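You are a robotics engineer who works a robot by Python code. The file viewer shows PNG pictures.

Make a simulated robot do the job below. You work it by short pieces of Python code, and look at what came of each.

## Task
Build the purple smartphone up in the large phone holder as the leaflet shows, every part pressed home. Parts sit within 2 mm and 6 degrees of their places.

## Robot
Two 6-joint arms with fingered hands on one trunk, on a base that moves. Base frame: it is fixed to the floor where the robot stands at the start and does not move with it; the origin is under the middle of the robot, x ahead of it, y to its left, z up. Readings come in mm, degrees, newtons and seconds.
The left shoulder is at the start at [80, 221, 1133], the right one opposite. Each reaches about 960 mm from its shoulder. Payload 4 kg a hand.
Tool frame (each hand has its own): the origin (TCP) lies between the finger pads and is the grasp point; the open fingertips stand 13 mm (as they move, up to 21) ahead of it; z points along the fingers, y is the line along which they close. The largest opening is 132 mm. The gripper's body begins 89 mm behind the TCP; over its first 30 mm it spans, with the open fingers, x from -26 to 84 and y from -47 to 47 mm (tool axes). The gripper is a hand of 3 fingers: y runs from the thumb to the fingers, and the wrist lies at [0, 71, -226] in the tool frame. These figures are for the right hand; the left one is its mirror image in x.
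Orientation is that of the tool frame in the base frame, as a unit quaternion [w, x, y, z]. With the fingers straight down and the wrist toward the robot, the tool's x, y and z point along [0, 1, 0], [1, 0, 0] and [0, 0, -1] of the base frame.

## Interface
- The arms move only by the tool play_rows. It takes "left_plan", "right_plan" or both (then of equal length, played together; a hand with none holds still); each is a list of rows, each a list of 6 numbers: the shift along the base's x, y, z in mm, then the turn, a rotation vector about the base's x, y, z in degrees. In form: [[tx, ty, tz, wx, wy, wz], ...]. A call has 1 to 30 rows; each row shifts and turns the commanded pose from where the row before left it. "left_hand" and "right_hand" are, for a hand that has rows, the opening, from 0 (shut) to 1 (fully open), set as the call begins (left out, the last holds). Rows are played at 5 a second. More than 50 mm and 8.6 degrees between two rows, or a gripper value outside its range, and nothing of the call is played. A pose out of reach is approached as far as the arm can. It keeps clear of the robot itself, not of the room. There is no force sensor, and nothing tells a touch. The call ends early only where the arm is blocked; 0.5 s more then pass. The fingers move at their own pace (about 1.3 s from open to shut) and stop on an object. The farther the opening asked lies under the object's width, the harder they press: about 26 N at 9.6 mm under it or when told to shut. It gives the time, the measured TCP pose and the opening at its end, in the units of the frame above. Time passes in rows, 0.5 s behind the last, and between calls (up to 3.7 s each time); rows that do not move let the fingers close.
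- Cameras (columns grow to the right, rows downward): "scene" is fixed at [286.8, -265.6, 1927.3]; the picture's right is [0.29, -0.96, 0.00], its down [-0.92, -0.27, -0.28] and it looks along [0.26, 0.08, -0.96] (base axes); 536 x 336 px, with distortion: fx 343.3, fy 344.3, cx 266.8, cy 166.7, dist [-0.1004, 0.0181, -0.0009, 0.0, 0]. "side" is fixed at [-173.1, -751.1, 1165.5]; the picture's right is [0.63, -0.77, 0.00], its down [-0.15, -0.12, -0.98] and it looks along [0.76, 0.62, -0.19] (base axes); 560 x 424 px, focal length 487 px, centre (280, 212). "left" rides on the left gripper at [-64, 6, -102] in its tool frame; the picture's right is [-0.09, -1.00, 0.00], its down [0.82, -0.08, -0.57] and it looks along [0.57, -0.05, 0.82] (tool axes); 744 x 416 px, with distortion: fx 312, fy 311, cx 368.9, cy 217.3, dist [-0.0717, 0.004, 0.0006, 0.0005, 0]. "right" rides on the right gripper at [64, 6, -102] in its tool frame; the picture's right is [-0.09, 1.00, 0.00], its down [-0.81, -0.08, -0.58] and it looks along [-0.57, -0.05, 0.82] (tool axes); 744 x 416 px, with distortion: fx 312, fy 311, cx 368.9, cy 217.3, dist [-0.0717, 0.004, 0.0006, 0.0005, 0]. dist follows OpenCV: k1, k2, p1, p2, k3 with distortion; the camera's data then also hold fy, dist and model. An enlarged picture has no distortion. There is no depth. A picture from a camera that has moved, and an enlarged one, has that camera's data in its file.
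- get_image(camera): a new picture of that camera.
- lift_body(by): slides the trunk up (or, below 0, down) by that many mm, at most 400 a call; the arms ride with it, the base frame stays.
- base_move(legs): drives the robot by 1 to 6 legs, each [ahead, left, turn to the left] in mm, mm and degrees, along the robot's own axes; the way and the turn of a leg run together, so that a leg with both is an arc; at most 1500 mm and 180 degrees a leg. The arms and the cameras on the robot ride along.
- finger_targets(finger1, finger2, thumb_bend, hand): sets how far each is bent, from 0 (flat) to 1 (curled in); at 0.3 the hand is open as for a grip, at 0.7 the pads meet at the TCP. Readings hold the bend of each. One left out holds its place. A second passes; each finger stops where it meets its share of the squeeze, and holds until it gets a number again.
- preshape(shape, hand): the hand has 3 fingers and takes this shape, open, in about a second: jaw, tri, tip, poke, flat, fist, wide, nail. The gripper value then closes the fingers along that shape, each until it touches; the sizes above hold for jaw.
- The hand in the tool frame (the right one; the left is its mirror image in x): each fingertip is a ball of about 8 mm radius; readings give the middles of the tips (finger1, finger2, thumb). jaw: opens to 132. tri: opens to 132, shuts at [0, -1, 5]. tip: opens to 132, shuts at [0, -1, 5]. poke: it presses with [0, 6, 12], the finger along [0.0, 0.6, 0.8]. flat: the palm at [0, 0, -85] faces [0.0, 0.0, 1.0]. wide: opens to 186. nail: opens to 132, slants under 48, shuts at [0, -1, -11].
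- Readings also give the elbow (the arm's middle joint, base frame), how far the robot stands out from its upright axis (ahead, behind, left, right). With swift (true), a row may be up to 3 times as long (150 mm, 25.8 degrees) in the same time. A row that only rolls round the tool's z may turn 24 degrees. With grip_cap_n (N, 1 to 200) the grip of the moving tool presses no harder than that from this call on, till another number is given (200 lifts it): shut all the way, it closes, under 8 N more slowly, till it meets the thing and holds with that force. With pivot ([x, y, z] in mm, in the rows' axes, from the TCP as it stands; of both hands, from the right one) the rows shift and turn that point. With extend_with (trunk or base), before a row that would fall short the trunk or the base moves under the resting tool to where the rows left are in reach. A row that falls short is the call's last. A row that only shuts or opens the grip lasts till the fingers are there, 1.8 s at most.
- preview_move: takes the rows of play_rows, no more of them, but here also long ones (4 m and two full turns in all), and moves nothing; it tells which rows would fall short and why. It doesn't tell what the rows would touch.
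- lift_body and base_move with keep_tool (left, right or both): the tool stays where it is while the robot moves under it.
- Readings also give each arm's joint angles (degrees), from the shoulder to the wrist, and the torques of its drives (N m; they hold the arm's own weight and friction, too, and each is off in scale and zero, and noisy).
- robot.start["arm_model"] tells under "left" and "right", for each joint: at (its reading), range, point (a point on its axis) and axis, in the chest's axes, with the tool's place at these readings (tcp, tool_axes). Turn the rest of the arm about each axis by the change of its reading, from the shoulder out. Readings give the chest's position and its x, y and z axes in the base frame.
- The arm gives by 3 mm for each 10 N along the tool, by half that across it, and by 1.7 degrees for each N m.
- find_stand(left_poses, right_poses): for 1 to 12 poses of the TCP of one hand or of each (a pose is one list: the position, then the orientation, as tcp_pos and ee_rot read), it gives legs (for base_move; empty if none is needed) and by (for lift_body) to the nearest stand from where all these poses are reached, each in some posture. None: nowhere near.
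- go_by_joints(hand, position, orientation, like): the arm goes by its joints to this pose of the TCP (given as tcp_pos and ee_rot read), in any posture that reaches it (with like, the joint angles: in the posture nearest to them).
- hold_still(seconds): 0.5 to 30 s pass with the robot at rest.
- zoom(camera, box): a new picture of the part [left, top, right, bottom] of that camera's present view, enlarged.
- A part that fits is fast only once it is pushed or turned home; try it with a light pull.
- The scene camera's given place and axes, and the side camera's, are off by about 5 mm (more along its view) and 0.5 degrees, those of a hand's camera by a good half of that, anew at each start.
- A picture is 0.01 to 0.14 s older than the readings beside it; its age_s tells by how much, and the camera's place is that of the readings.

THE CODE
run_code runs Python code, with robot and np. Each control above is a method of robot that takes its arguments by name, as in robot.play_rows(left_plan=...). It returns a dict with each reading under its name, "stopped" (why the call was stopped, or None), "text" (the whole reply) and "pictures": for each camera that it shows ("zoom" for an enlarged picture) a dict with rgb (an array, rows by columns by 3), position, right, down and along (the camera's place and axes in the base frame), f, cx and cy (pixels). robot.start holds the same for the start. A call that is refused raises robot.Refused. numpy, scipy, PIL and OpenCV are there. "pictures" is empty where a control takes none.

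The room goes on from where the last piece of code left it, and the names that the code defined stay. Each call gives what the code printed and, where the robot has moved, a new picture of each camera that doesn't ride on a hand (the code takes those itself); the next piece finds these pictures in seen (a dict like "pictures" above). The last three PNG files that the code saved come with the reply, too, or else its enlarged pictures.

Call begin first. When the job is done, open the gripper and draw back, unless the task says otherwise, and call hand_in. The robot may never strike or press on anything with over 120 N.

Request:
begin()

```text
The code runs in /workdir/runs/start0.
time: 0.0
left_tcp_pos: [446.4, 597.8, 587.6]
left_ee_rot: [-0.004, 0.684, 0.686, 0.248]
left_finger_gap: 132.1
left_shape: jaw
left_bend: [0.3, 0.3, 0.3]
left_fingertips: [[-12.1, 73.9, 4.9], [11.8, 74.7, 4.7], [-0.1, -75.0, 4.3]]
left_joint angles: [39.6, 12.7, 0.0, 89.5, -28.1, -105.0, -39.2]
left_joint torques: [0.81, 14.79, -0.28, 6.01, -0.52, 0.19, -0.02]
left_elbow: [173.1, 298.1, 774.2]
right_tcp_pos: [267.4, -210.9, 1181.6]
right_ee_rot: [-0.001, 0.707, 0.708, 0.0]
right_finger_gap: 131.8
right_shape: jaw
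right_bend: [0.3, 0.3, 0.3]
right_fingertips: [[12.2, 73.8, 5.2], [-11.9, 74.4, 5.1], [0.0, -75.1, 4.2]]
right_joint angles: [-2.1, 76.8, 0.0, 129.9, -1.5, 113.5, 1.0]
right_joint torques: [-0.03, 17.29, -0.75, -4.29, -0.27, -0.82, 0.12]
right_elbow: [452.4, -206.7, 1086.1]
trunk travel left (down, up): [-386.0, 454.0]
robot x, y, heading: [0.4, 1.5, -0.0]
stands out: [530.0, 290.0, 617.0, 294.0]
chest position: [3.4, 2.3, 1133.4]
chest axes: [[1.0, 0.0, -0.0025], [0.0, 1.0, -0.0007], [0.0025, 0.0007, 1.0]]
at 0 s; pictures: scene, side
```

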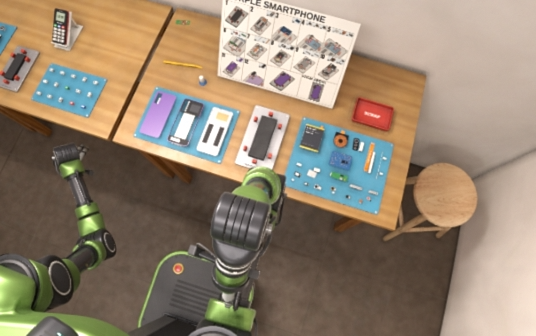

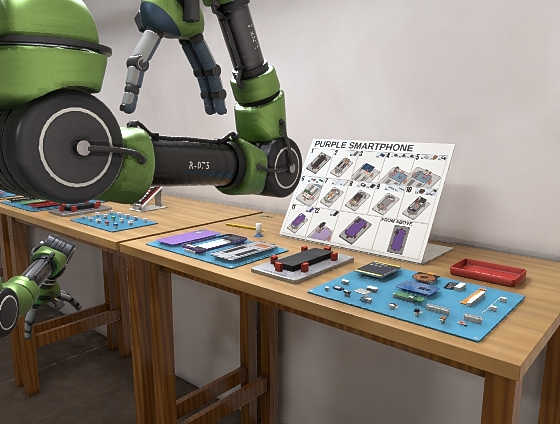

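```python
import numpy as np, cv2, time
from PIL import Image
def save(p,name):
    Image.fromarray(p['rgb'] if isinstance(p,dict) else p).save(name)
r=robot.zoom(camera='side',box=[275,130,465,270]); save(r['pictures']['zoom'],'a.png'); print(r['text'])
r=robot.zoom(camera='scene',box=[210,0,370,115]); save(r['pictures']['zoom'],'b.png')
r=robot.zoom(camera='scene',box=[275,105,405,225]); save(r['pictures']['zoom'],'c.png')
print(robot.start['arm_model'])
```

```text
2.95 times; it has an f, cx and cy of its own
{'left': {'at': [39.64, 12.69, 0.0, 89.48, -28.09, -105.05, -39.19], 'range': [[-107.0, 107.0], [-66.0, 124.0], [0.0, 0.0], [2.0, 147.0], [-164.0, 164.0], [-115.0, 115.0], [-172.0, 172.0]], 'point': [[76.9, 219.9, 104.1], [77.1, 220.0, 0.5], [96.4, 235.8, -109.2], [170.0, 296.4, -356.7], [258.6, 369.8, -370.5], [433.5, 514.8, -320.9], [409.4, 536.0, -383.1]], 'axis': [[-0.0025, -0.0007, 1.0], [0.6379, -0.7701, 0.001], [0.0, 0.0, 0.0], [0.6379, -0.7701, 0.001], [-0.7523, -0.6234, -0.2131], [0.6403, -0.6157, -0.4592], [0.345, -0.3035, 0.8882]], 'slides': [False, False, False, False, False, False, False], 'tcp': [443.3, 596.9, -542.4], 'tool_axes': [[-0.0626, 0.9367, 0.3444], [0.9392, -0.0615, 0.3379], [0.3377, 0.3446, -0.8759]]}, 'right': {'at': [-2.11, 76.78, 0.0, 129.86, -1.48, 113.45, 1.03], 'range': [[-107.0, 107.0], [-66.0, 124.0], [0.0, 0.0], [2.0, 147.0], [-164.0, 164.0], [-115.0, 115.0], [-172.0, 172.0]], 'point': [[76.9, -221.8, 103.8], [77.1, -221.7, 0.2], [186.6, -217.6, -25.3], [450.7, -207.9, -47.7], [435.3, -208.5, 67.1], [330.5, -212.5, 274.7], [285.8, -212.5, 220.9]], 'axis': [[0.0025, 0.0007, -1.0], [0.0368, -0.9993, -0.0007], [0.0, 0.0, 0.0], [0.0368, -0.9993, -0.0007], [-0.4504, -0.0172, 0.8927], [0.0138, -0.9998, -0.0123], [-0.6397, 0.0006, -0.7686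]], 'slides': [False, False, False, False, False, False, False], 'tcp': [260.7, -212.3, 48.8], 'tool_axes': [[0.0, 1.0, 0.0008], [1.0, 0.0, 0.004], [0.004, 0.0008, -1.0]]}}
at 0 s; pictures: a.png, b.png, c.png
```

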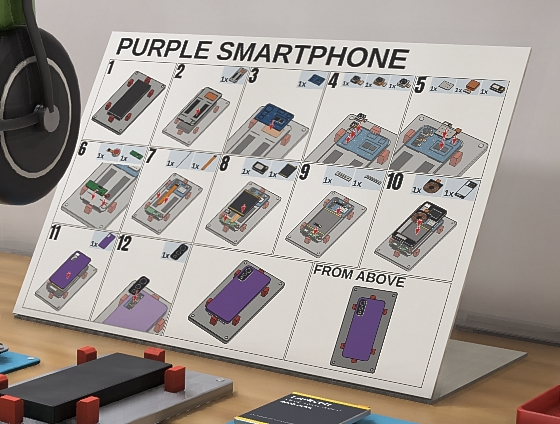

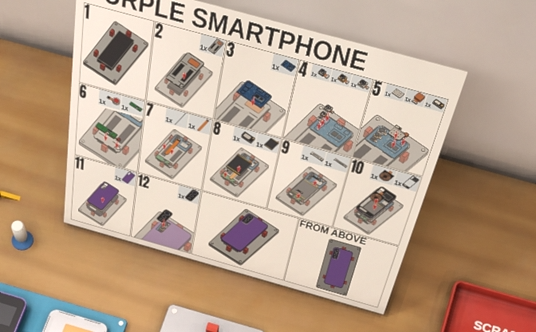

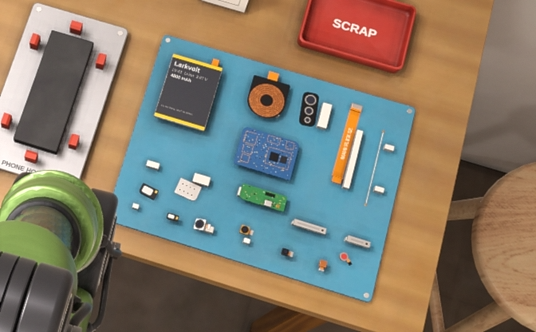

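```python
def Z(cam,box):
    return robot.zoom(camera=cam,box=[int(v) for v in box])['pictures']['zoom']
save(Z('side',[298,146,378,206]),'a.png')
save(Z('side',[372,146,452,206]),'b.png')
save(Z('side',[285,190,365,250]),'c.png')
```

```text
at 0 s; pictures: a.png, b.png, c.png
```

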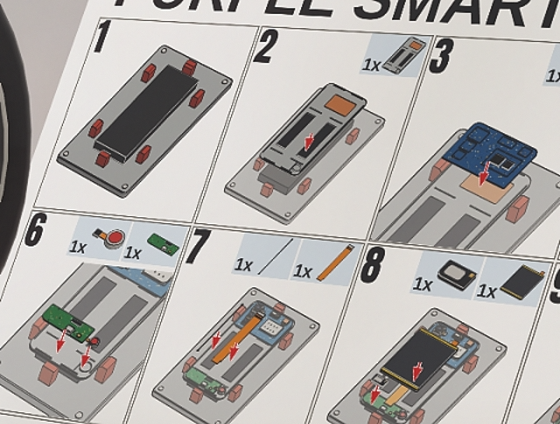

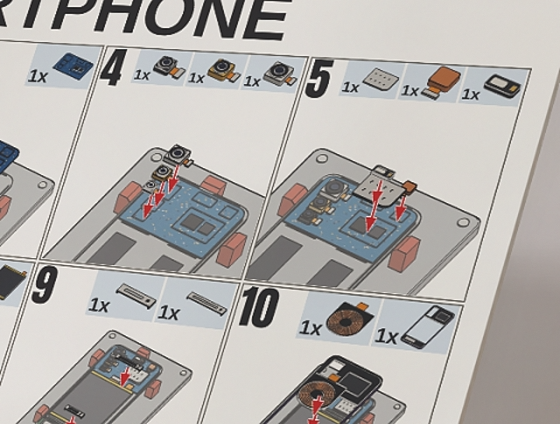

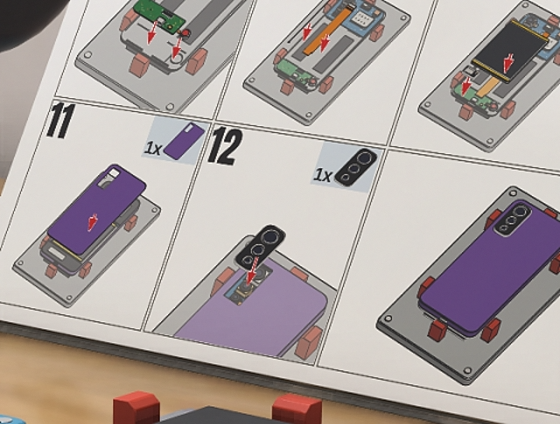

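```python
for k,v in robot.start['pictures'].items():
    print(k,{a:b for a,b in v.items() if a!='rgb'})
print([k for k in robot.start])
p=Z('scene',[120,70,300,190]); save(p,'a.png'); print({a:b for a,b in p.items() if a!='rgb'}); ps1=p
p=Z('side',[140,200,370,300]); save(p,'b.png'); print({a:b for a,b in p.items() if a!='rgb'}); pd1=p
p=Z('side',[290,240,540,360]); save(p,'c.png'); pd2=p
```

```text
scene {'position': array([ 286.8, -265.6, 1927.3]), 'right': array([ 0.2859, -0.9583,  0.    ]), 'down': array([-0.9212, -0.2748, -0.2756]), 'along': array([ 0.2641,  0.0788, -0.9613]), 'f': 343.3, 'cx': 266.8, 'cy': 166.7, 'fy': 344.3, 'dist': array([-0.1004,  0.0181, -0.0009,  0.    ,  0.    ]), 'model': 'radial', 'age_s': 0.108}
right {'position': array([ 271.6, -146.6, 1282.8]), 'right': array([ 0.9957, -0.0922, -0.0011]), 'down': array([-0.0748, -0.8139,  0.5762]), 'along': array([-0.054 , -0.5738, -0.8172]), 'f': 312.0, 'cx': 368.9, 'cy': 217.3, 'fy': 311.0, 'dist': array([-0.0717,  0.004 ,  0.0006,  0.0005,  0.    ]), 'model': 'radial', 'age_s': 0.127}
left {'position': array([421.9, 503.4, 657.4]), 'right': array([-0.9311, -0.0258, -0.3639]), 'down': array([-0.3124,  0.5717,  0.7587]), 'along': array([ 0.1885,  0.8201, -0.5403]), 'f': 312.0, 'cx': 368.9, 'cy': 217.3, 'fy': 311.0, 'dist': array([-0.0717,  0.004 ,  0.0006,  0.0005,  0.    ]), 'model': 'radial', 'age_s': 0.112}
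side {'position': array([-173.1, -751.1, 1165.5]), 'right': array([ 0.6335, -0.7737,  0.    ]), 'down': array([-0.1468, -0.1202, -0.9818]), 'along': array([ 0.7597,  0.622 , -0.1897]), 'f': 487.0, 'cx': 280.0, 'cy': 212.0, 'age_s': 0.096}
['stopped', 'text', 'time', 'left_tcp_pos', 'left_ee_rot', 'left_finger_gap', 'left_shape', 'left_bend', 'left_fingertips', 'left_joint angles', 'left_joint torques', 'left_elbow', 'right_tcp_pos', 'right_ee_rot', 'right_finger_gap', 'right_shape', 'right_bend', 'right_fingertips', 'right_joint angles', 'right_joint torques', 'right_elbow', 'trunk travel left (down, up)', 'robot x, y, heading', 'stands out', 'chest position', 'chest axes', 'pictures', 'arm_model']
{'position': array([ 286.8, -265.6, 1927.3]), 'right': array([ 0.2859, -0.9583,  0.    ]), 'down': array([-0.9212, -0.2748, -0.2756]), 'along': array([ 0.2641,  0.0788, -0.9613]), 'f': 928.9, 'cx': 426.5, 'cy': 267.6, 'age_s': 0.108}
{'position': array([-173.1, -751.1, 1165.5]), 'right': array([ 0.6335, -0.7737,  0.    ]), 'down': array([-0.1468, -0.1202, -0.9818]), 'along': array([ 0.7597,  0.622 , -0.1897]), 'f': 1185.8, 'cx': 340.9, 'cy': 119.5, 'age_s': 0.096}
at 0 s; pictures: a.png, b.png, c.png
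```

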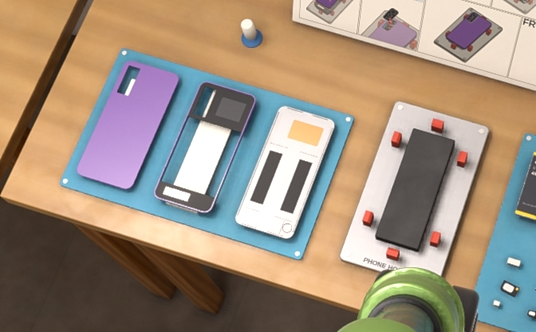

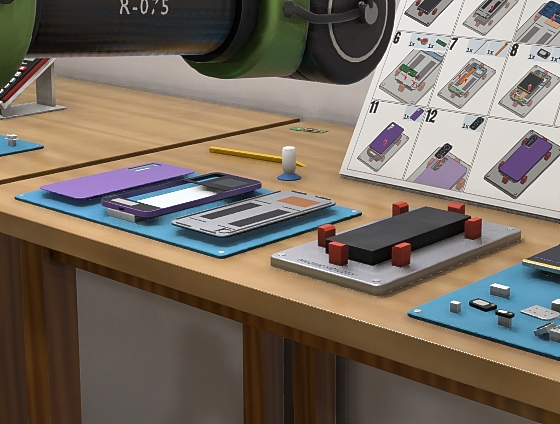

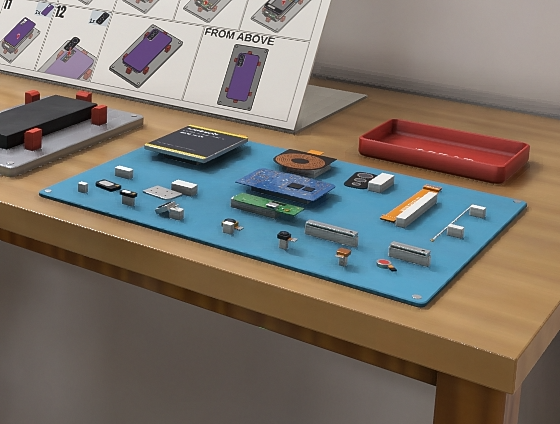

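```python
from scipy.spatial.transform import Rotation as Rot
def ray(p,u,v):
    fy=p.get('fy',p['f'])
    if 'dist' in p and p['dist'] is not None:
        K=np.array([[p['f'],0,p['cx']],[0,fy,p['cy']],[0,0,1.]])
        x,y=cv2.undistortPointsIter(np.array([[[u,v]]],float),K,np.array(p['dist'],float),None,None,(cv2.TERM_CRITERIA_COUNT|cv2.TERM_CRITERIA_EPS,50,1e-9))[0,0]
    else:
        x=(u-p['cx'])/p['f']; y=(v-p['cy'])/fy
    d=np.array(p['along'])+x*np.array(p['right'])+y*np.array(p['down'])
    return np.array(p['position'],float),d/np.linalg.norm(d)
def onz(p,u,v,z):
    o,d=ray(p,u,v); return o+d*(z-o[2])/d[2]
def tri(obs):
    A=np.zeros((3,3));b=np.zeros(3);R=[]
    for p,u,v in obs:
        o,d=ray(p,u,v);M=np.eye(3)-np.outer(d,d);A+=M;b+=M@o;R.append((o,M))
    X=np.linalg.solve(A,b)
    return X,[round(float(np.linalg.norm(M@(X-o))),2) for o,M in R]
def proj(p,X):
    d=np.array(X,float)-np.array(p['position']);z=d@np.array(p['along'])
    x=d@np.array(p['right'])/z;y=d@np.array(p['down'])/z
    if 'dist' in p and p['dist'] is not None:
        k1,k2,p1,p2,k3=p['dist'];r2=x*x+y*y;f=1+k1*r2+k2*r2*r2+k3*r2**3
        x,y=x*f+2*p1*x*y+p2*(r2+2*x*x),y*f+p1*(r2+2*y*y)+2*p2*x*y
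    return np.array([p['cx']+p['f']*x,p['cy']+p.get('fy',p['f'])*y]).T
np.set_printoptions(precision=2,suppress=True,linewidth=150)
print(tri([(ps1,297,254),(pd1,220,252)]))
print(tri([(ps1,349,119),(pd1,352,211)]))
print(tri([(ps1,65,181),(pd1,22,195)]))
print(tri([(ps1,247,23),(pd1,289,148)]))
print(tri([(ps1,438,124),(pd1,456,203)]))
print(tri([(ps1,393,254),(pd1,337,245)]))
S=robot.start['pictures']['scene']
for n,(u,v) in dict(matR_nl=(284,184),matR_nr=(378,214),matR_fr=(394,144),matR_fl=(303,117),leaf_bl=(217,76),leaf_br=(332,108),desk_nr=(395,230),desk_nl=(113,140)).items():
    print(n,onz(S,u,v,850))
print(robot.start['pictures']['right']['rgb'].shape)
save(robot.start['pictures']['right'],'a.png');save(robot.start['pictures']['left'],'b.png')
```

```text
(array([553.35, -19.21, 845.96]), [2.76, 2.76])
(array([740.93, -23.16, 845.33]), [4.52, 4.52])
(array([561.13, 286.92, 846.66]), [1.8, 1.8])
(array([818.91, 134.35, 875.77]), [2.82, 2.82])
(array([ 756.81, -137.25,  869.74]), [3.08, 3.08])
(array([ 580.47, -133.58,  868.37]), [2.93, 2.93])
matR_nl [ 543.23 -246.88  850.  ]
matR_nr [ 534.24 -560.74  850.  ]
matR_fr [ 781.55 -566.11  850.  ]
matR_fl [ 786.84 -245.46  850.  ]
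leaf_bl [853.26  88.63 850.  ]
leaf_br [ 848.68 -333.03  850.  ]
desk_nr [ 499.74 -624.04  850.  ]
desk_nl [523.09 352.3  850.  ]
(416, 744, 3)
at 0 s; pictures: a.png, b.png
```

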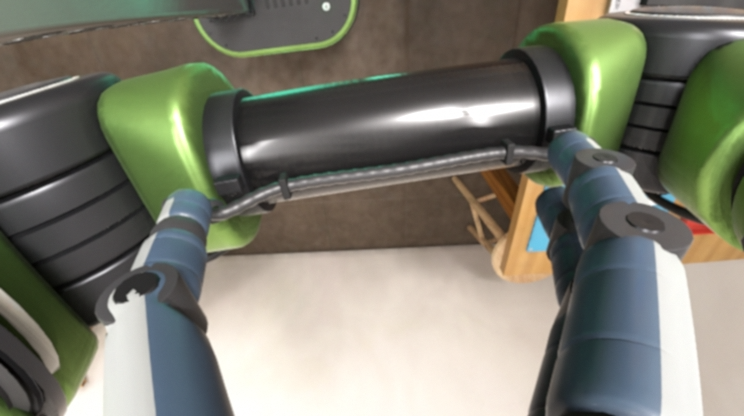

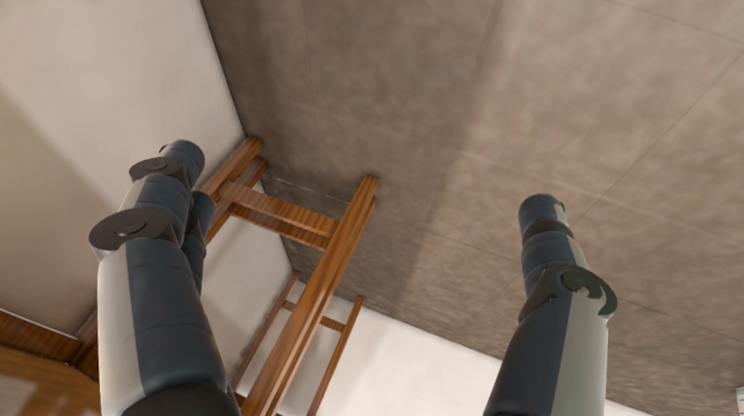

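```python
from scipy.optimize import least_squares
AM=robot.start['arm_model']
def fk(hand,q,allp=False):
    m=AM[hand];R=np.eye(3);t=np.zeros(3);pts=[]
    for i in range(7):
        a=np.array(m['axis'][i]);p=np.array(m['point'][i]);pts.append(R@p+t)
        if i==2: continue
        Ri=Rot.from_rotvec(a/np.linalg.norm(a)*np.radians(q[i]-m['at'][i])).as_matrix()
        t=R@(p-Ri@p)+t;R=R@Ri
    P=R@np.array(m['tcp'])+t;RR=R@np.array(m['tool_axes']).T
    return (P,RR,pts) if allp else (P,RR)
def Rdown(yaw):
    R0=np.array([[0,1,0],[1,0,0],[0,0,-1.]]).T
    return Rot.from_euler('z',yaw,degrees=True).as_matrix()@R0
def q2R(q): return Rot.from_quat([q[1],q[2],q[3],q[0]]).as_matrix()
def R2q(R):
    q=Rot.from_matrix(R).as_quat();return [float(q[3]),float(q[0]),float(q[1]),float(q[2])]
def ik(hand,P,R,chest,q0):
    m=AM[hand];idx=[0,1,3,4,5,6];lo=np.array([m['range'][i][0] for i in idx]);hi=np.array([m['range'][i][1] for i in idx])
    def f(x):
        q=np.zeros(7);q[idx]=x;p,r=fk(hand,q)
        return np.r_[p+chest-P,200*Rot.from_matrix(r@R.T).as_rotvec()]
    s=least_squares(f,np.clip(np.array(q0,float)[idx],lo+.1,hi-.1),bounds=(lo,hi))
    q=np.zeros(7);q[idx]=s.x;return q,np.linalg.norm(s.fun)
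q0=robot.start['right_joint angles']
for h in (1133,1300,1450):
  for yaw in (-90,0,90,180):
    for P in ([668,-135,870],[560,-540,850],[650,100,860]):
        q,e=ik('right',np.array(P),Rdown(yaw),np.array([3,2,h]),[0,50,0,60,0,90,0])
        print(h,yaw,P,q.round(0),round(e,1),(fk('right',q,True)[2][3]+[3,2,h]).round(0))
```

```text
1133 -90 [668, -135, 870] [  -1.   46.    0.   84. -133.  115.  -61.] 15.7 [ 376. -214.  900.]
1133 -90 [560, -540, 850] [  41.   40.    0.   84. -128.  115.  -90.] 107.2 [ 283. -396.  869.]
1133 -90 [650, 100, 860] [ -24.   51.    0.   72. -143.  102.  -51.] 0.0 [370. -93. 928.]
1133 0 [668, -135, 870] [  -6.   34.    0.   88. -164.  115. -159.] 195.3 [ 321. -192.  845.]
1133 0 [560, -540, 850] [ 28.  36.   0.  87. 135. 115. 113.] 155.4 [ 302. -338.  852.]
1133 0 [650, 100, 860] [ -27.   84.    0.    2. -160.  115. -146.] 38.0 [ 416.  -48. 1134.]
1133 90 [668, -135, 870] [-16.  46.   0.  80. 128. 115.  72.] 49.5 [ 365. -139.  900.]
1133 90 [560, -540, 850] [ 27.  39.   0.  94. 143. 108.  43.] 0.0 [ 317. -343.  867.]
1133 90 [650, 100, 860] [-34.  85.   0.   2. 145. 112. 118.] 16.6 [ 391.   -7. 1138.]
1133 180 [668, -135, 870] [-13.  39.   0.  98. 164.  98.   7.] 26.7 [ 340. -160.  867.]
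1133 180 [560, -540, 850] [ 23.  35.   0. 101. 164.  98. -23.] 107.6 [ 306. -314.  847.]
1133 180 [650, 100, 860] [-33.  47.   0.  81. 160.  93.  25.] 0.0 [333. -58. 905.]
1300 -90 [668, -135, 870] [  -1.   36.    0.   73. -139.  104.  -77.] 0.0 [ 332. -214. 1020.]
1300 -90 [560, -540, 850] [  39.   46.    0.   48. -145.  115. -115.] 36.3 [ 311. -405. 1067.]
1300 -90 [650, 100, 860] [ -24.   42.    0.   60. -144.   85.  -64.] 0.0 [ 337. -108. 1048.]
1300 0 [668, -135, 870] [  -5.   71.    0.    2. -164.  115. -168.] 45.6 [ 446. -190. 1216.]
1300 0 [560, -540, 850] [ 30.  70.   0.   2. 160. 113. 149.] 27.6 [ 395. -403. 1205.]
1300 0 [650, 100, 860] [ -27.   67.    0.   12. -162.  112. -152.] 17.1 [ 403.  -59. 1192.]
1300 90 [668, -135, 870] [-15.  40.   0.  66. 138. 112.  90.] 0.0 [ 340. -151. 1036.]
1300 90 [560, -540, 850] [ 28.  28.   0.  84. 145.  90.  56.] 0.0 [ 265. -316.  986.]
1300 90 [650, 100, 860] [-34.  67.   0.  12. 147. 102. 124.] 1.6 [ 377.  -16. 1188.]
1300 180 [668, -135, 870] [-13.  26.   0.  89. 164.  76.  13.] 25.8 [ 274. -175.  980.]
1300 180 [560, -540, 850] [ 23.  22.   0.  90. 164.  73. -16.] 106.3 [ 241. -287.  966.]
1300 180 [650, 100, 860] [-33.  37.   0.  70. 159.  73.  33.] 0.0 [ 295.  -83. 1022.]
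1450 -90 [668, -135, 870] [  -1.   36.    0.   48. -140.   84.  -93.] 0.0 [ 332. -214. 1170.]
1450 -90 [560, -540, 850] [  39.   53.    0.   12. -150.   92. -135.] 1.7 [ 330. -423. 1255.]
1450 -90 [650, 100, 860] [ -24.   53.    0.   14. -136.   58.  -88.] 0.0 [ 375.  -91. 1254.]
1450 0 [668, -135, 870] [  -4.   51.    0.   21. -164.  108. -170.] 49.9 [ 395. -196. 1244.]
1450 0 [560, -540, 850] [ 30.  53.   0.  12. 161.  98. 153.] 12.0 [ 360. -383. 1258.]
1450 0 [650, 100, 860] [ -27.   56.    0.   12. -163.   93. -156.] 54.8 [ 377.  -70. 1273.]
1450 90 [668, -135, 870] [-15.  42.   0.  37. 142.  91. 108.] 0.0 [ 350. -148. 1197.]
1450 90 [560, -540, 850] [ 28.  26.   0.  60. 143.  70.  70.] 0.0 [ 259. -312. 1132.]
1450 90 [650, 100, 860] [-34.  55.   0.  12. 148.  84. 132.] 40.6 [ 354.  -34. 1269.]
1450 180 [668, -135, 870] [-12.  23.   0.  69. 164.  53.  18.] 18.3 [ 257. -183. 1119.]
1450 180 [560, -540, 850] [ 24.  20.   0.  67. 164.  47. -11.] 97.4 [ 228. -286. 1110.]
1450 180 [650, 100, 860] [-33.  38.   0.  42. 153.  49.  45.] 0.0 [ 300.  -79. 1179.]
at 0 s; pictures: none, as the robot has not moved
```

```python
for h in (1300,1400,1500):
  for yaw in (-135,-90,0,90,135,180):
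    for P in ([520,-135,870],[410,-540,850],[630,-540,850],[500,100,860]):
        best=None
        for q7 in (-120,0,120):
            q,e=ik('right',np.array(P),Rdown(yaw),np.array([3,2,h]),[0,40,0,60,0,-80,q7])
            if best is None or e<best[1]-.01: best=(q,e)
        q,e=best
        print(h,yaw,P,q.round(0),round(e,1),(fk('right',q,True)[2][3]+[3,2,h]).round(0))
```

```text
1300 -135 [520, -135, 870] [ -5.   8.   0. 117.  24. -92. 148.] 0.0 [ 167. -212.  934.]
1300 -135 [410, -540, 850] [  53.   16.    0.  101. -135.  115.  -77.] 2.6 [ 166. -332.  951.]
1300 -135 [630, -540, 850] [ 37.  42.   0.  59.  39. -93. 104.] 0.0 [ 305. -386. 1047.]
1300 -135 [500, 100, 860] [-36.  16.   0. 103.   6. -80. 172.] 0.6 [ 194. -137.  951.]
1300 -90 [520, -135, 870] [  -2.   14.    0.  108.   44. -113.  113.] 0.0 [ 210. -215.  946.]
1300 -90 [410, -540, 850] [  49.   10.    0.  102. -145.  115. -116.] 93.9 [ 151. -298.  938.]
1300 -90 [630, -540, 850] [  35.   57.    0.   31. -146.  110. -120.] 0.0 [ 353. -413. 1126.]
1300 -90 [500, 100, 860] [-31.  20.   0.  97.  34. -93. 130.] 0.0 [ 224. -135.  962.]
1300 0 [520, -135, 870] [ -10.    1.    0.  112.   10. -115.   18.] 145.9 [ 126. -211.  926.]
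1300 0 [410, -540, 850] [  40.   10.    0.  103.  -35. -115.  -63.] 96.3 [ 160. -286.  938.]
1300 0 [630, -540, 850] [  27.   66.    0.   12.  -19. -112.  -29.] 8.1 [ 399. -384. 1185.]
1300 0 [500, 100, 860] [ -34.   25.    0.   83.   31. -115.   54.] 98.8 [ 239. -113.  976.]
1300 90 [520, -135, 870] [ -19.   13.    0.  106.  -46. -115.  -97.] 37.4 [ 196. -180.  944.]
1300 90 [410, -540, 850] [  37.    9.    0.  111.  -31.  -93. -136.] 0.0 [ 159. -279.  936.]
1300 90 [630, -540, 850] [  24.   38.    0.   65.  -36.  -86. -118.] 0.0 [ 320. -328. 1030.]
1300 90 [500, 100, 860] [ -42.   26.    0.   83.  -38. -115.  -70.] 70.5 [228. -85. 981.]
1300 135 [520, -135, 870] [ -19.   10.    0.  113.  -36. -101. -130.] 0.0 [ 181. -185.  939.]
1300 135 [410, -540, 850] [  42.    5.    0.  115.   -6.  -81. -172.] 22.6 [ 136. -268.  931.]
1300 135 [630, -540, 850] [  28.   32.    0.   76.  -11.  -70. -163.] 0.0 [ 284. -330. 1003.]
1300 135 [500, 100, 860] [ -45.   25.    0.   89.  -43. -109. -106.] 0.0 [219. -81. 978.]
1300 180 [520, -135, 870] [ -13.    6.    0.  119.   -8.  -86. -169.] 0.0 [ 155. -203.  931.]
1300 180 [410, -540, 850] [ 51.   9.   0. 111.  30. -92. 138.] 0.0 [ 142. -295.  936.]
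1300 180 [630, -540, 850] [ 34.  33.   0.  74.  22. -74. 146.] 0.0 [ 279. -352. 1009.]
1300 180 [500, 100, 860] [ -43.   18.    0.  100.  -26.  -87. -143.] 0.0 [ 194. -116.  956.]
1400 -135 [520, -135, 870] [ -5.   2.   0. 105.  25. -76. 141.] 0.0 [ 134. -215. 1027.]
1400 -135 [410, -540, 850] [  53.   13.    0.   89. -139.  104.  -89.] 0.0 [ 154. -316. 1043.]
1400 -135 [630, -540, 850] [ 37.  44.   0.  39.  40. -79.  92.] 0.0 [ 311. -391. 1156.]
1400 -135 [500, 100, 860] [-36.  12.   0.  91.   6. -64. 170.] 0.0 [ 174. -151. 1042.]
1400 -90 [520, -135, 870] [  -2.   10.    0.   96.   41. -101.  102.] 0.0 [ 181. -216. 1037.]
1400 -90 [410, -540, 850] [  49.   16.    0.   82. -150.  115. -126.] 46.8 [ 171. -323. 1049.]
1400 -90 [630, -540, 850] [ 35.  58.   0.  12.  31. -92.  49.] 18.3 [ 356. -415. 1235.]
1400 -90 [500, 100, 860] [-31.  17.   0.  85.  34. -81. 121.] 0.0 [ 205. -146. 1053.]
1400 0 [520, -135, 870] [ -10.    8.    0.   91.    9. -115.   15.] 98.2 [ 170. -204. 1034.]
1400 0 [410, -540, 850] [  40.   16.    0.   82.  -30. -115.  -53.] 49.0 [ 186. -307. 1049.]
1400 0 [630, -540, 850] [  27.   59.    0.   12.  -18. -100.  -26.] 32.2 [ 382. -376. 1238.]
1400 0 [500, 100, 860] [ -33.   48.    0.   28.   23. -115.   37.] 33.9 [ 335.  -53. 1178.]
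1400 90 [520, -135, 870] [ -19.   14.    0.   91.  -41. -114.  -85.] 0.0 [ 199. -178. 1045.]
1400 90 [410, -540, 850] [  37.    5.    0.   99.  -32.  -79. -128.] 0.0 [ 138. -263. 1030.]
1400 90 [630, -540, 850] [  24.   39.    0.   48.  -38.  -72. -107.] 0.0 [ 321. -329. 1132.]
1400 90 [500, 100, 860] [-43.  32.   0.  60. 148. 115. 123.] 17.2 [ 249.  -64. 1101.]
1400 135 [520, -135, 870] [ -19.    5.    0.  102.  -35.  -88. -121.] 0.0 [ 151. -195. 1031.]
1400 135 [410, -540, 850] [  42.    1.    0.  103.   -7.  -64. -172.] 17.3 [ 116. -250. 1026.]
1400 135 [630, -540, 850] [  28.   31.    0.   62.  -13.  -55. -160.] 0.0 [ 278. -326. 1098.]
1400 135 [500, 100, 860] [-45.  23.   0.  77. -40. -97. -96.] 0.0 [ 207.  -93. 1069.]
1400 180 [520, -135, 870] [ -13.    0.    0.  107.   -9.  -69. -167.] 0.0 [ 121. -210. 1026.]
1400 180 [410, -540, 850] [ 51.   5.   0.  99.  31. -78. 129.] 0.0 [ 125. -274. 1030.]
1400 180 [630, -540, 850] [ 34.  32.   0.  59.  25. -59. 140.] 0.0 [ 274. -349. 1104.]
1400 180 [500, 100, 860] [ -43.   15.    0.   88.  -27.  -73. -136.] 0.0 [ 177. -131. 1047.]
1500 -135 [520, -135, 870] [ -5.   1.   0.  90.  28. -62. 133.] 0.0 [ 128. -215. 1126.]
1500 -135 [410, -540, 850] [  53.   14.    0.   71. -141.   91. -100.] 0.0 [ 157. -321. 1145.]
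1500 -135 [630, -540, 850] [ 36.  49.   0.  12.  46. -59.  74.] 23.4 [ 329. -401. 1283.]
1500 -135 [500, 100, 860] [-36.  12.   0.  74.   8. -47. 168.] 0.0 [ 176. -150. 1142.]
1500 -90 [520, -135, 870] [  -2.    9.    0.   80. -140.   89.  -89.] 0.0 [ 178. -216. 1136.]
1500 -90 [410, -540, 850] [  50.   23.    0.   58. -154.  111. -137.] 0.0 [ 197. -357. 1169.]
1500 -90 [630, -540, 850] [ 35.  51.   0.  12.  32. -79.  44.] 52.5 [ 337. -400. 1292.]
1500 -90 [500, 100, 860] [-31.  18.   0.  67.  37. -67. 111.] 0.0 [ 210. -143. 1155.]
1500 0 [520, -135, 870] [ -10.   26.    0.   51.    7. -115.   11.] 32.9 [ 277. -186. 1181.]
1500 0 [410, -540, 850] [  39.   23.    0.   57.  -26. -111.  -42.] 0.0 [ 223. -333. 1170.]
1500 0 [630, -540, 850] [ 28.  51.   0.  12. -17. -86. -23.] 65.3 [ 361. -366. 1296.]
1500 0 [500, 100, 860] [ -33.   43.    0.   23.   21. -101.   31.] 0.0 [ 319.  -64. 1254.]
1500 90 [520, -135, 870] [ -19.   14.    0.   74.  -38. -101.  -74.] 0.0 [ 199. -178. 1145.]
1500 90 [410, -540, 850] [  37.    5.    0.   82.  -35.  -65. -118.] 0.0 [ 140. -264. 1131.]
1500 90 [630, -540, 850] [ 25.  49.   0.  12. -48. -50. -86.] 12.9 [ 359. -347. 1281.]
1500 90 [500, 100, 860] [ -43.   38.    0.   34.  -29. -100.  -45.] 0.0 [ 270.  -43. 1227.]
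1500 135 [520, -135, 870] [ -19.    5.    0.   86.  -37.  -74. -111.] 0.0 [ 146. -197. 1130.]
1500 135 [410, -540, 850] [  42.    1.    0.   86.   -7.  -48. -172.] 12.4 [ 116. -251. 1126.]
1500 135 [630, -540, 850] [  28.   37.    0.   33.  -20.  -33. -151.] 0.0 [ 308. -343. 1226.]
1500 135 [500, 100, 860] [-45.  25.   0.  57. -40. -83. -84.] 0.0 [ 215.  -85. 1175.]
1500 180 [520, -135, 870] [ -13.   -0.    0.   92.  -10.  -53. -164.] 0.0 [ 115. -212. 1125.]
1500 180 [410, -540, 850] [ 51.   5.   0.  82.  34. -64. 120.] 0.0 [ 126. -275. 1130.]
1500 180 [630, -540, 850] [ 34.  41.   0.  26.  36. -38. 123.] 0.0 [ 309. -373. 1243.]
1500 180 [500, 100, 860] [ -43.   15.    0.   71.  -31.  -58. -127.] 0.0 [ 180. -129. 1148.]
at 0 s; pictures: none, as the robot has not moved
```

```python
print(onz(S,109,138,845),onz(S,0,106,845))
print(robot.preview_move(left_plan=[[-40,-20,0,0,0,0]]*3)['text'])
r=robot.play_rows(left_plan=[[-40,-20,0,0,0,0]]*3); print(r['text'])
r=robot.lift_body(by=260); print(r['text'])
```

```text
[526.9  371.94 845.  ] [524.37 834.89 845.  ]
every row is in reach
left fingertips at the last pose, as now bent (base frame): [[398.0, 523.0, 605.0], [396.0, 546.0, 613.0], [256.0, 543.0, 560.0]]
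time: 1.9
left_tcp_pos: [324.8, 538.8, 588.1]
left_ee_rot: [-0.004, 0.685, 0.685, 0.247]
left_finger_gap: 132.1
left_shape: jaw
left_bend: [0.3, 0.3, 0.3]
left_fingertips: [[-12.1, 73.9, 4.9], [11.8, 74.7, 4.7], [-0.1, -75.0, 4.3]]
left_joint angles: [44.9, -6.8, 0.0, 112.2, -28.5, -105.4, -45.5]
left_joint torques: [0.94, 7.36, -0.04, 6.76, -0.47, 0.07, -0.1]
left_elbow: [73.8, 215.2, 759.7]
right_tcp_pos: [267.4, -211.3, 1181.1]
right_ee_rot: [0.0, 0.707, 0.708, -0.001]
right_finger_gap: 131.8
right_shape: jaw
right_bend: [0.3, 0.3, 0.3]
right_fingertips: [[12.2, 73.8, 5.2], [-11.9, 74.4, 5.1], [0.0, -75.1, 4.2]]
right_joint angles: [-2.1, 76.6, 0.0, 129.9, -1.5, 113.5, 1.1]
right_joint torques: [-0.09, 17.75, -0.59, -4.63, -0.3, -0.82, 0.08]
right_elbow: [450.9, -207.1, 1084.7]
left joints allow a turn about the tool's z of: [110.0, -30.0]
trunk travel left (down, up): [-386.0, 454.0]
robot x, y, heading: [0.4, 1.5, -0.0]
stands out: [525.0, 290.0, 557.0, 295.0]
chest position: [2.9, 2.0, 1133.4]
chest axes: [[1.0, 0.0, -0.0021], [0.0, 1.0, -0.0005], [0.0021, 0.0005, 1.0]]
time: 5.6
left_tcp_pos: [325.7, 538.4, 847.6]
left_ee_rot: [-0.004, 0.685, 0.685, 0.247]
left_finger_gap: 132.1
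left_shape: jaw
left_bend: [0.3, 0.3, 0.3]
left_fingertips: [[-12.1, 73.9, 4.9], [11.8, 74.7, 4.7], [-0.1, -75.0, 4.3]]
left_joint angles: [45.1, -6.9, 0.0, 112.0, -28.5, -105.3, -45.6]
left_joint torques: [1.13, 7.55, 0.14, 5.83, -0.39, 0.22, -0.08]
left_elbow: [74.7, 217.1, 1017.5]
right_tcp_pos: [266.7, -210.0, 1440.5]
right_ee_rot: [-0.001, 0.707, 0.708, 0.0]
right_finger_gap: 131.8
right_shape: jaw
right_bend: [0.3, 0.3, 0.3]
right_fingertips: [[12.2, 73.8, 5.2], [-11.9, 74.4, 5.1], [0.0, -75.1, 4.2]]
right_joint angles: [-2.1, 76.5, 0.0, 130.0, -1.5, 113.5, 1.0]
right_joint torques: [-0.4, 17.02, -0.83, -4.25, -0.38, -0.81, 0.1]
right_elbow: [455.5, -209.5, 1341.7]
trunk travel left (down, up): [-646.0, 194.0]
robot x, y, heading: [0.4, 1.5, -0.0]
stands out: [526.0, 290.0, 558.0, 294.0]
chest position: [1.8, 0.4, 1393.8]
chest axes: [[1.0, 0.0, -0.0021], [0.0, 1.0, -0.0004], [0.0021, 0.0004, 1.0]]
at 6 s; pictures: scene, side
```

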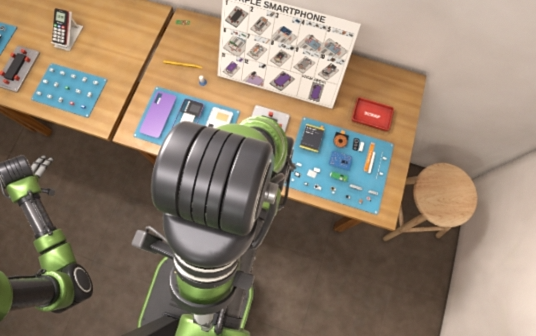

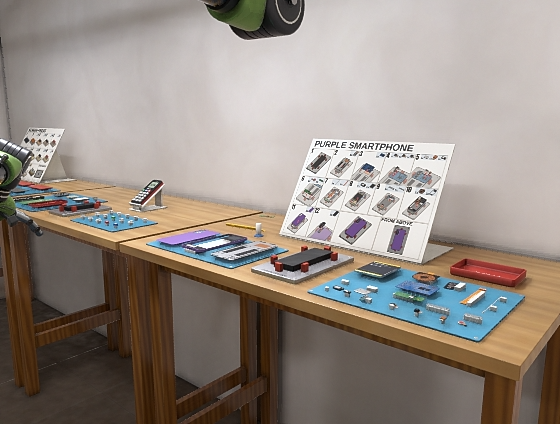

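```python
D=seen['side'];S=seen['scene']
print(tri([(S,360,23),(D,454,144)]),tri([(S,332,108),(D,421,263)]),tri([(S,217,76),(D,279,235)]))
def state():
    return robot.get_image(camera='side')
R=Rot.from_euler('y',-25,degrees=True).as_matrix()@Rdown(90)
ch=np.array([2,0,1394.])
for q0 in ([0,30,0,70,-40,-80,-90],[0,30,0,70,140,80,90]):
    print(ik('right',np.array([680,-125,1080]),R,ch,q0))
    print(ik('right',np.array([620,-250,1080]),Rdown(90),ch,q0))
r=robot.get_image(camera='right');print(r.keys())
```

```text
(array([1003.16, -331.05, 1105.32]), [3.43, 3.43]) (array([ 849.27, -330.18,  844.7 ]), [3.67, 3.67]) (array([855.66,  92.35, 842.89]), [1.92, 1.92])
(array([ -18.32,   33.61,    0.  ,   94.29,  -49.34, -110.19,  -87.95]), np.float64(5.891124997633572e-13))
(array([  -5.05,   33.71,    0.  ,   95.39,  -49.1 , -115.  , -115.71]), np.float64(28.368329591085217))
(array([-18.32,  33.62,   0.  ,  94.29, 130.66, 110.19,  92.04]), np.float64(5.281079620552623e-13))
(array([ -5.05,  33.73,   0.  ,  95.39, 130.89, 115.  ,  64.27]), np.float64(28.376345440547826))
dict_keys(['stopped', 'text', 'taken', 'pictures'])
at 6 s; pictures: none, as the robot has not moved
```

```python
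R=Rot.from_euler('y',-40,degrees=True).as_matrix()@Rdown(90)
q,e=ik('right',np.array([620,-200,1110]),R,ch,[0,30,0,70,-40,-80,-90]);print(q,e)
r=robot.go_by_joints(hand='right',position=[620,-200,1110],orientation=R2q(R),like=[float(v) for v in q]);print(r['text'])
g=robot.get_image(camera='right');print(g['text'],g['taken']);save(g['pictures']['right'],'a.png')
```

```text
[ -13.13   18.07    0.    120.7   -49.21 -102.9   -89.57] 5.100392669763628e-13
Traceback (most recent call last):
  File "code9", line 3, in <module>
    r=robot.go_by_joints(hand='right',position=[620,-200,1110],orientation=R2q(R),like=[float(v) for v in q]);print(r['text'])
Refused: it found no way there; nothing moved
at 6 s; pictures: scene, side
```

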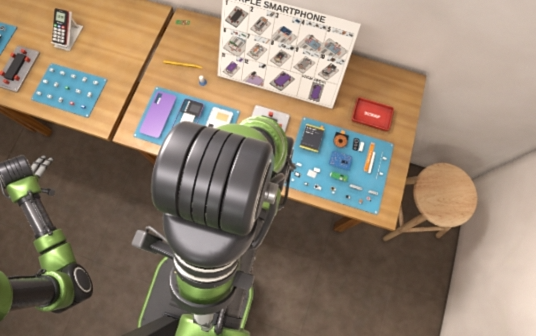

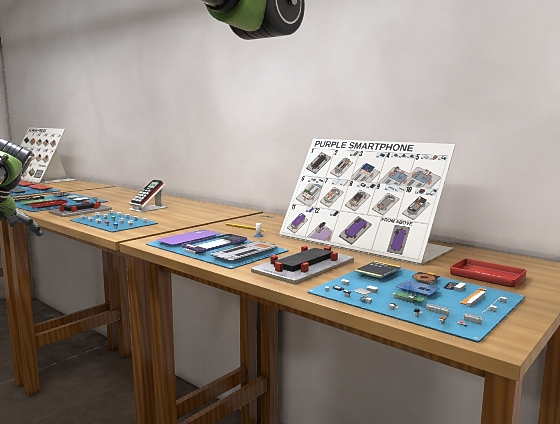

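```python
qa=np.array([-2.1,76.5,0,130,-1.5,113.5,1.0]);qb=q.copy()
for t in np.linspace(0,1,11):
    qq=qa+(qb-qa)*t;P,RR,pts=fk('right',qq,True);print(round(t,1),qq.round(0),(P+ch).round(0),(pts[5]+ch).round(0),RR[:,2])
```

```text
0.0 [ -2.  76.   0. 130.  -2. 114.   1.] [ 263. -212. 1441.] [ 333. -213. 1667.] [ 0.  0. -1.]
0.1 [ -3.  71.   0. 129.  -6.  92.  -8.] [ 196. -179. 1478.] [ 365. -206. 1641.] [-0.47  0.15 -0.87]
0.2 [ -4.  65.   0. 128. -11.  70. -17.] [ 171. -143. 1553.] [ 393. -198. 1612.] [-0.81  0.3  -0.51]
0.3 [ -5.  59.   0. 127. -16.  49. -26.] [ 204. -112. 1639.] [ 419. -190. 1578.] [-0.89  0.45 -0.02]
0.4 [ -7.  53.   0. 126. -21.  27. -35.] [ 294.  -89. 1704.] [ 441. -180. 1542.] [-0.7   0.56  0.45]
0.5 [ -8.  47.   0. 125. -25.   5. -44.] [ 423.  -81. 1719.] [ 458. -171. 1503.] [-0.28  0.6   0.75]
0.6 [ -9.  41.   0. 124. -30. -16. -53.] [ 559.  -89. 1669.] [ 471. -162. 1462.] [0.24 0.57 0.79]
0.7 [-10.  36.   0. 123. -35. -38. -62.] [ 666. -112. 1558.] [ 480. -152. 1418.] [0.7  0.46 0.55]
0.8 [-11.  30.   0. 123. -40. -60. -71.] [ 717. -144. 1407.] [ 483. -144. 1374.] [0.95 0.3  0.12]
0.9 [-12.  24.   0. 122. -44. -81. -81.] [ 700. -177. 1247.] [ 482. -136. 1328.] [ 0.92  0.13 -0.37]
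1.0 [ -13.   18.    0.  121.  -49. -103.  -90.] [ 620. -200. 1110.] [ 475. -129. 1283.] [ 0.64  0.   -0.77]
at 6 s; pictures: none, as the robot has not moved
```

```python
def goq(hand,qq):
    P,RR=fk(hand,qq)
    r=robot.go_by_joints(hand=hand,position=[float(v) for v in P+ch],orientation=R2q(RR),like=[float(v) for v in qq])
    print(r['stopped'],r[hand+'_tcp_pos'],r[hand+'_joint angles']);return r
W=[[0,62,0,112,-8,80,-10],[0,52,0,105,-15,45,-25],[-3,44,0,103,-22,12,-40],[-6,36,0,106,-30,-25,-55],[-10,27,0,112,-40,-62,-72],list(qb)]
for w in W:
    P,RR,pts=fk('right',w,True);print((P+ch).round(0),(pts[5]+ch).round(0),(pts[3]+ch).round(0))
for w in W: r=goq('right',w)
g=robot.get_image(camera='right');print(g['text'],g['taken']);save(g['pictures']['right'],'a.png')
```

```text
[ 271. -174. 1562.] [ 501. -222. 1589.] [ 428. -222. 1253.]
[ 423. -130. 1659.] [ 566. -222. 1494.] [ 398. -222. 1194.]
[ 617.  -97. 1631.] [ 584. -195. 1418.] [ 367. -206. 1152.]
[ 758. -108. 1487.] [ 568. -170. 1361.] [ 330. -195. 1114.]
[ 764. -151. 1282.] [ 529. -142. 1312.] [ 281. -186. 1078.]
[ 620. -200. 1110.] [ 475. -129. 1283.] [ 228. -187. 1050.]
Traceback (most recent call last):
  File "code11", line 8, in <module>
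    for w in W: r=goq('right',w)
                  ~~~^^^^^^^^^^^
  File "code11", line 3, in goq
    r=robot.go_by_joints(hand=hand,position=[float(v) for v in P+ch],orientation=R2q(RR),like=[float(v) for v in qq])
Refused: it found no way there; nothing moved
at 6 s; pictures: scene, side
```

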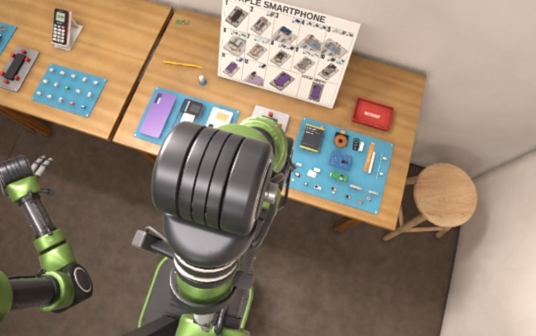

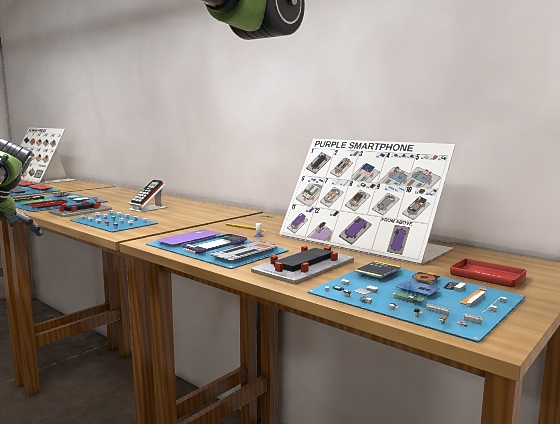

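```python
def rows_between(P0,R0,P1,R1,step=40,astep=7):
    d=np.array(P1,float)-np.array(P0,float);w=Rot.from_matrix(R1@R0.T).as_rotvec(degrees=True)
    n=int(max(1,np.ceil(np.linalg.norm(d)/step),np.ceil(np.linalg.norm(w)/astep)))
    return [[float(v) for v in np.r_[d/n,w/n]]]*n
def jrows(hand,qa,qb,n):
    out=[];P0,R0=fk(hand,qa)
    for t in np.linspace(0,1,n+1)[1:]:
        P,RR=fk(hand,np.array(qa)+(np.array(qb)-np.array(qa))*t);out+=rows_between(P0,R0,P,RR);P0,R0=P,RR
    return out
w1=[0,62,0,100,-3,95,0]
print(fk('right',w1)[0]+ch)
rows=jrows('right',qa,w1,6);print(np.array(rows))
print(robot.preview_move(right_plan=rows)['text'])
```

```text
[ 336.57 -210.78 1526.29]
[[ 0.15  0.06  6.79 -0.03  5.25 -0.21]
 [ 0.15  0.06  6.79 -0.03  5.25 -0.21]
 [ 2.31  0.14  7.54  0.01  5.25 -0.23]
 [ 2.31  0.14  7.54  0.01  5.25 -0.23]
 [ 4.72  0.19  7.85  0.04  5.25 -0.25]
 [ 4.72  0.19  7.85  0.04  5.25 -0.25]
 [ 7.28  0.18  7.67  0.07  5.25 -0.28]
 [ 7.28  0.18  7.67  0.07  5.25 -0.28]
 [ 9.9   0.13  6.94  0.09  5.25 -0.3 ]
 [ 9.9   0.13  6.94  0.09  5.25 -0.3 ]
 [12.48  0.02  5.66  0.11  5.24 -0.32]
 [12.48  0.02  5.66  0.11  5.24 -0.32]]
every row is in reach
right fingertips at the last pose, as now bent (base frame): [[369.0, -201.0, 1458.0], [368.0, -225.0, 1458.0], [302.0, -207.0, 1591.0]]
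at 6 s; pictures: scene, side
```

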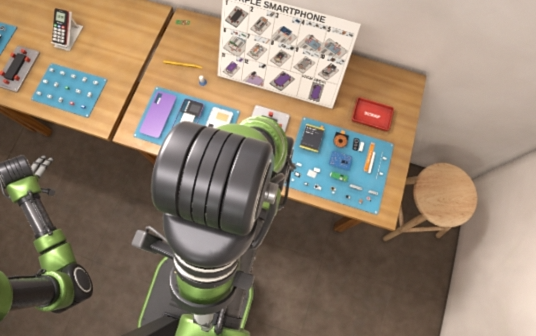

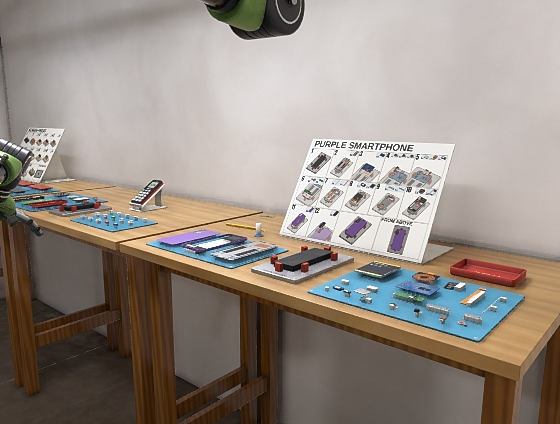

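```python
r=robot.play_rows(right_plan=rows);print(r['stopped'],r['right_tcp_pos'],r['right_joint angles'])
for w in W[1:]:
    try: r=goq('right',w)
    except robot.Refused as e: print(w,e);break
g=robot.get_image(camera='right');print(g['text'],g['taken']);save(g['pictures']['right'],'a.png')
```

```text
None [339.1, -210.3, 1524.6] [0.0, 62.0, 0.0, 100.4, -2.9, 94.7, -0.1]
[0, 52, 0, 105, -15, 45, -25] it found no way there; nothing moved
taken
at 9 s; pictures: scene, side, a.png
```

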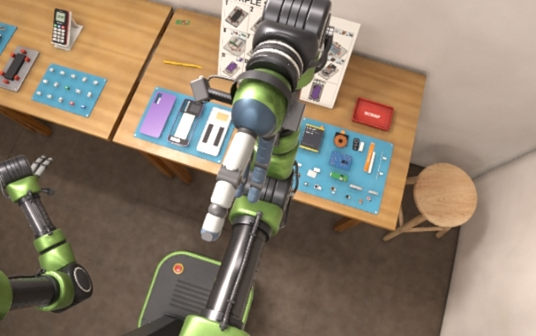

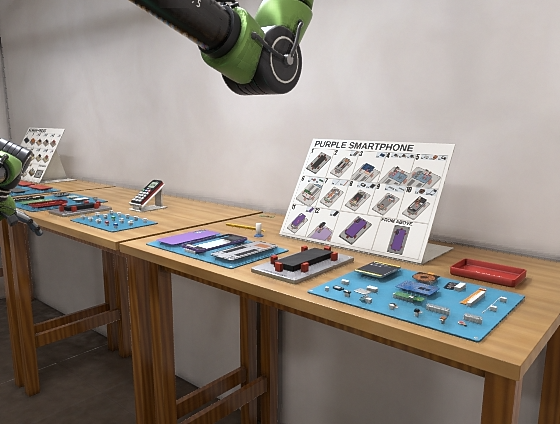

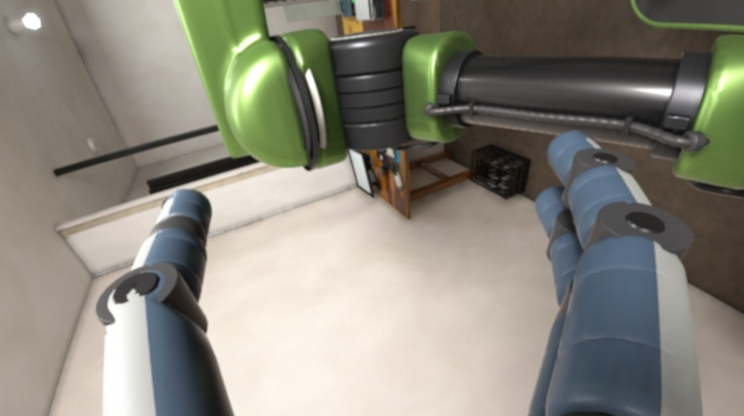

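```python
qc=r['right_joint angles']
path=[qc]+W[1:]
for a,b in zip(path[:-1],path[1:]):
    pass
rows=jrows('right',qc,W[1],8);print(len(rows));print(robot.preview_move(right_plan=rows)['text'])
P,RR=fk('right',qb)
print(robot.find_stand(right_poses=[[620,-200,1110]+R2q(RR)])['text'])
print(robot.preview_move(right_plan=rows_between(np.array(r['right_tcp_pos']),q2R(r['right_ee_rot']),[620,-200,1110],RR,1e4,1e4))['text'])
```

```text
16
every row is in reach
right fingertips at the last pose, as now bent (base frame): [[408.0, -93.0, 1596.0], [393.0, -112.0, 1594.0], [450.0, -151.0, 1727.0]]
legs: []
by: 0.0
right hand would fall short: row 1 (row 1: joint 5 at its end (1 is at the shoulder); short by 409.0 mm and 106.0 degrees; another posture of the arm reaches the last pose; with extend_with the robot looks for a place from which the rows are in reach)
right fingertips at the last pose, as now bent (base frame): [[614.0, -126.0, 1100.0], [632.0, -126.0, 1116.0], [622.0, -275.0, 1108.0]]
at 9 s; pictures: scene, side
```

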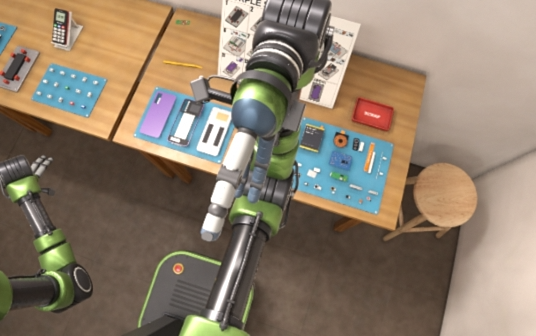

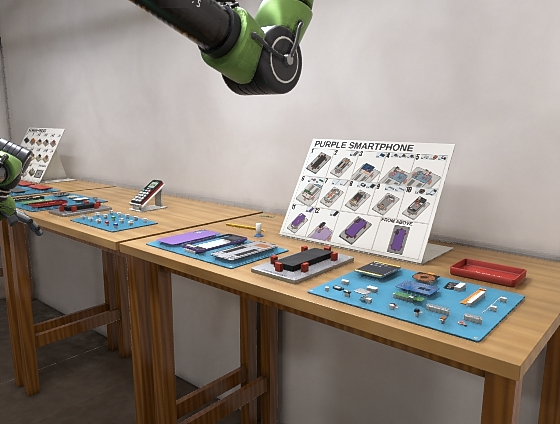

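```python
def play(rows,hand='right',**kw):
    r=None
    for i in range(0,len(rows),30):
        r=robot.play_rows(**{hand+'_plan':rows[i:i+30]},**kw)
        if r['stopped']: print('STOPPED',r['stopped']);break
    return r
r=play(rows);print(r['right_tcp_pos'],r['right_joint angles'])
try:
    r=goq('right',[-6,36,0,106,-30,-25,-55])
except robot.Refused as e:
    print(e)
    try:
        P,RR=fk('right',[-3,44,0,103,-22,25,-40])
        r=robot.go_by_joints(hand='right',position=[float(v) for v in P+ch],orientation=R2q(RR));print(r['text'])
    except robot.Refused as e: print(e)
```

```text
[429.0, -129.7, 1658.2] [0.1, 52.3, 0.0, 104.7, -14.8, 45.2, -24.8]
None [758.1, -106.5, 1487.9] [-5.9, 35.9, 0.0, 106.9, -29.0, -25.4, -56.1]
at 15 s; pictures: scene, side
```

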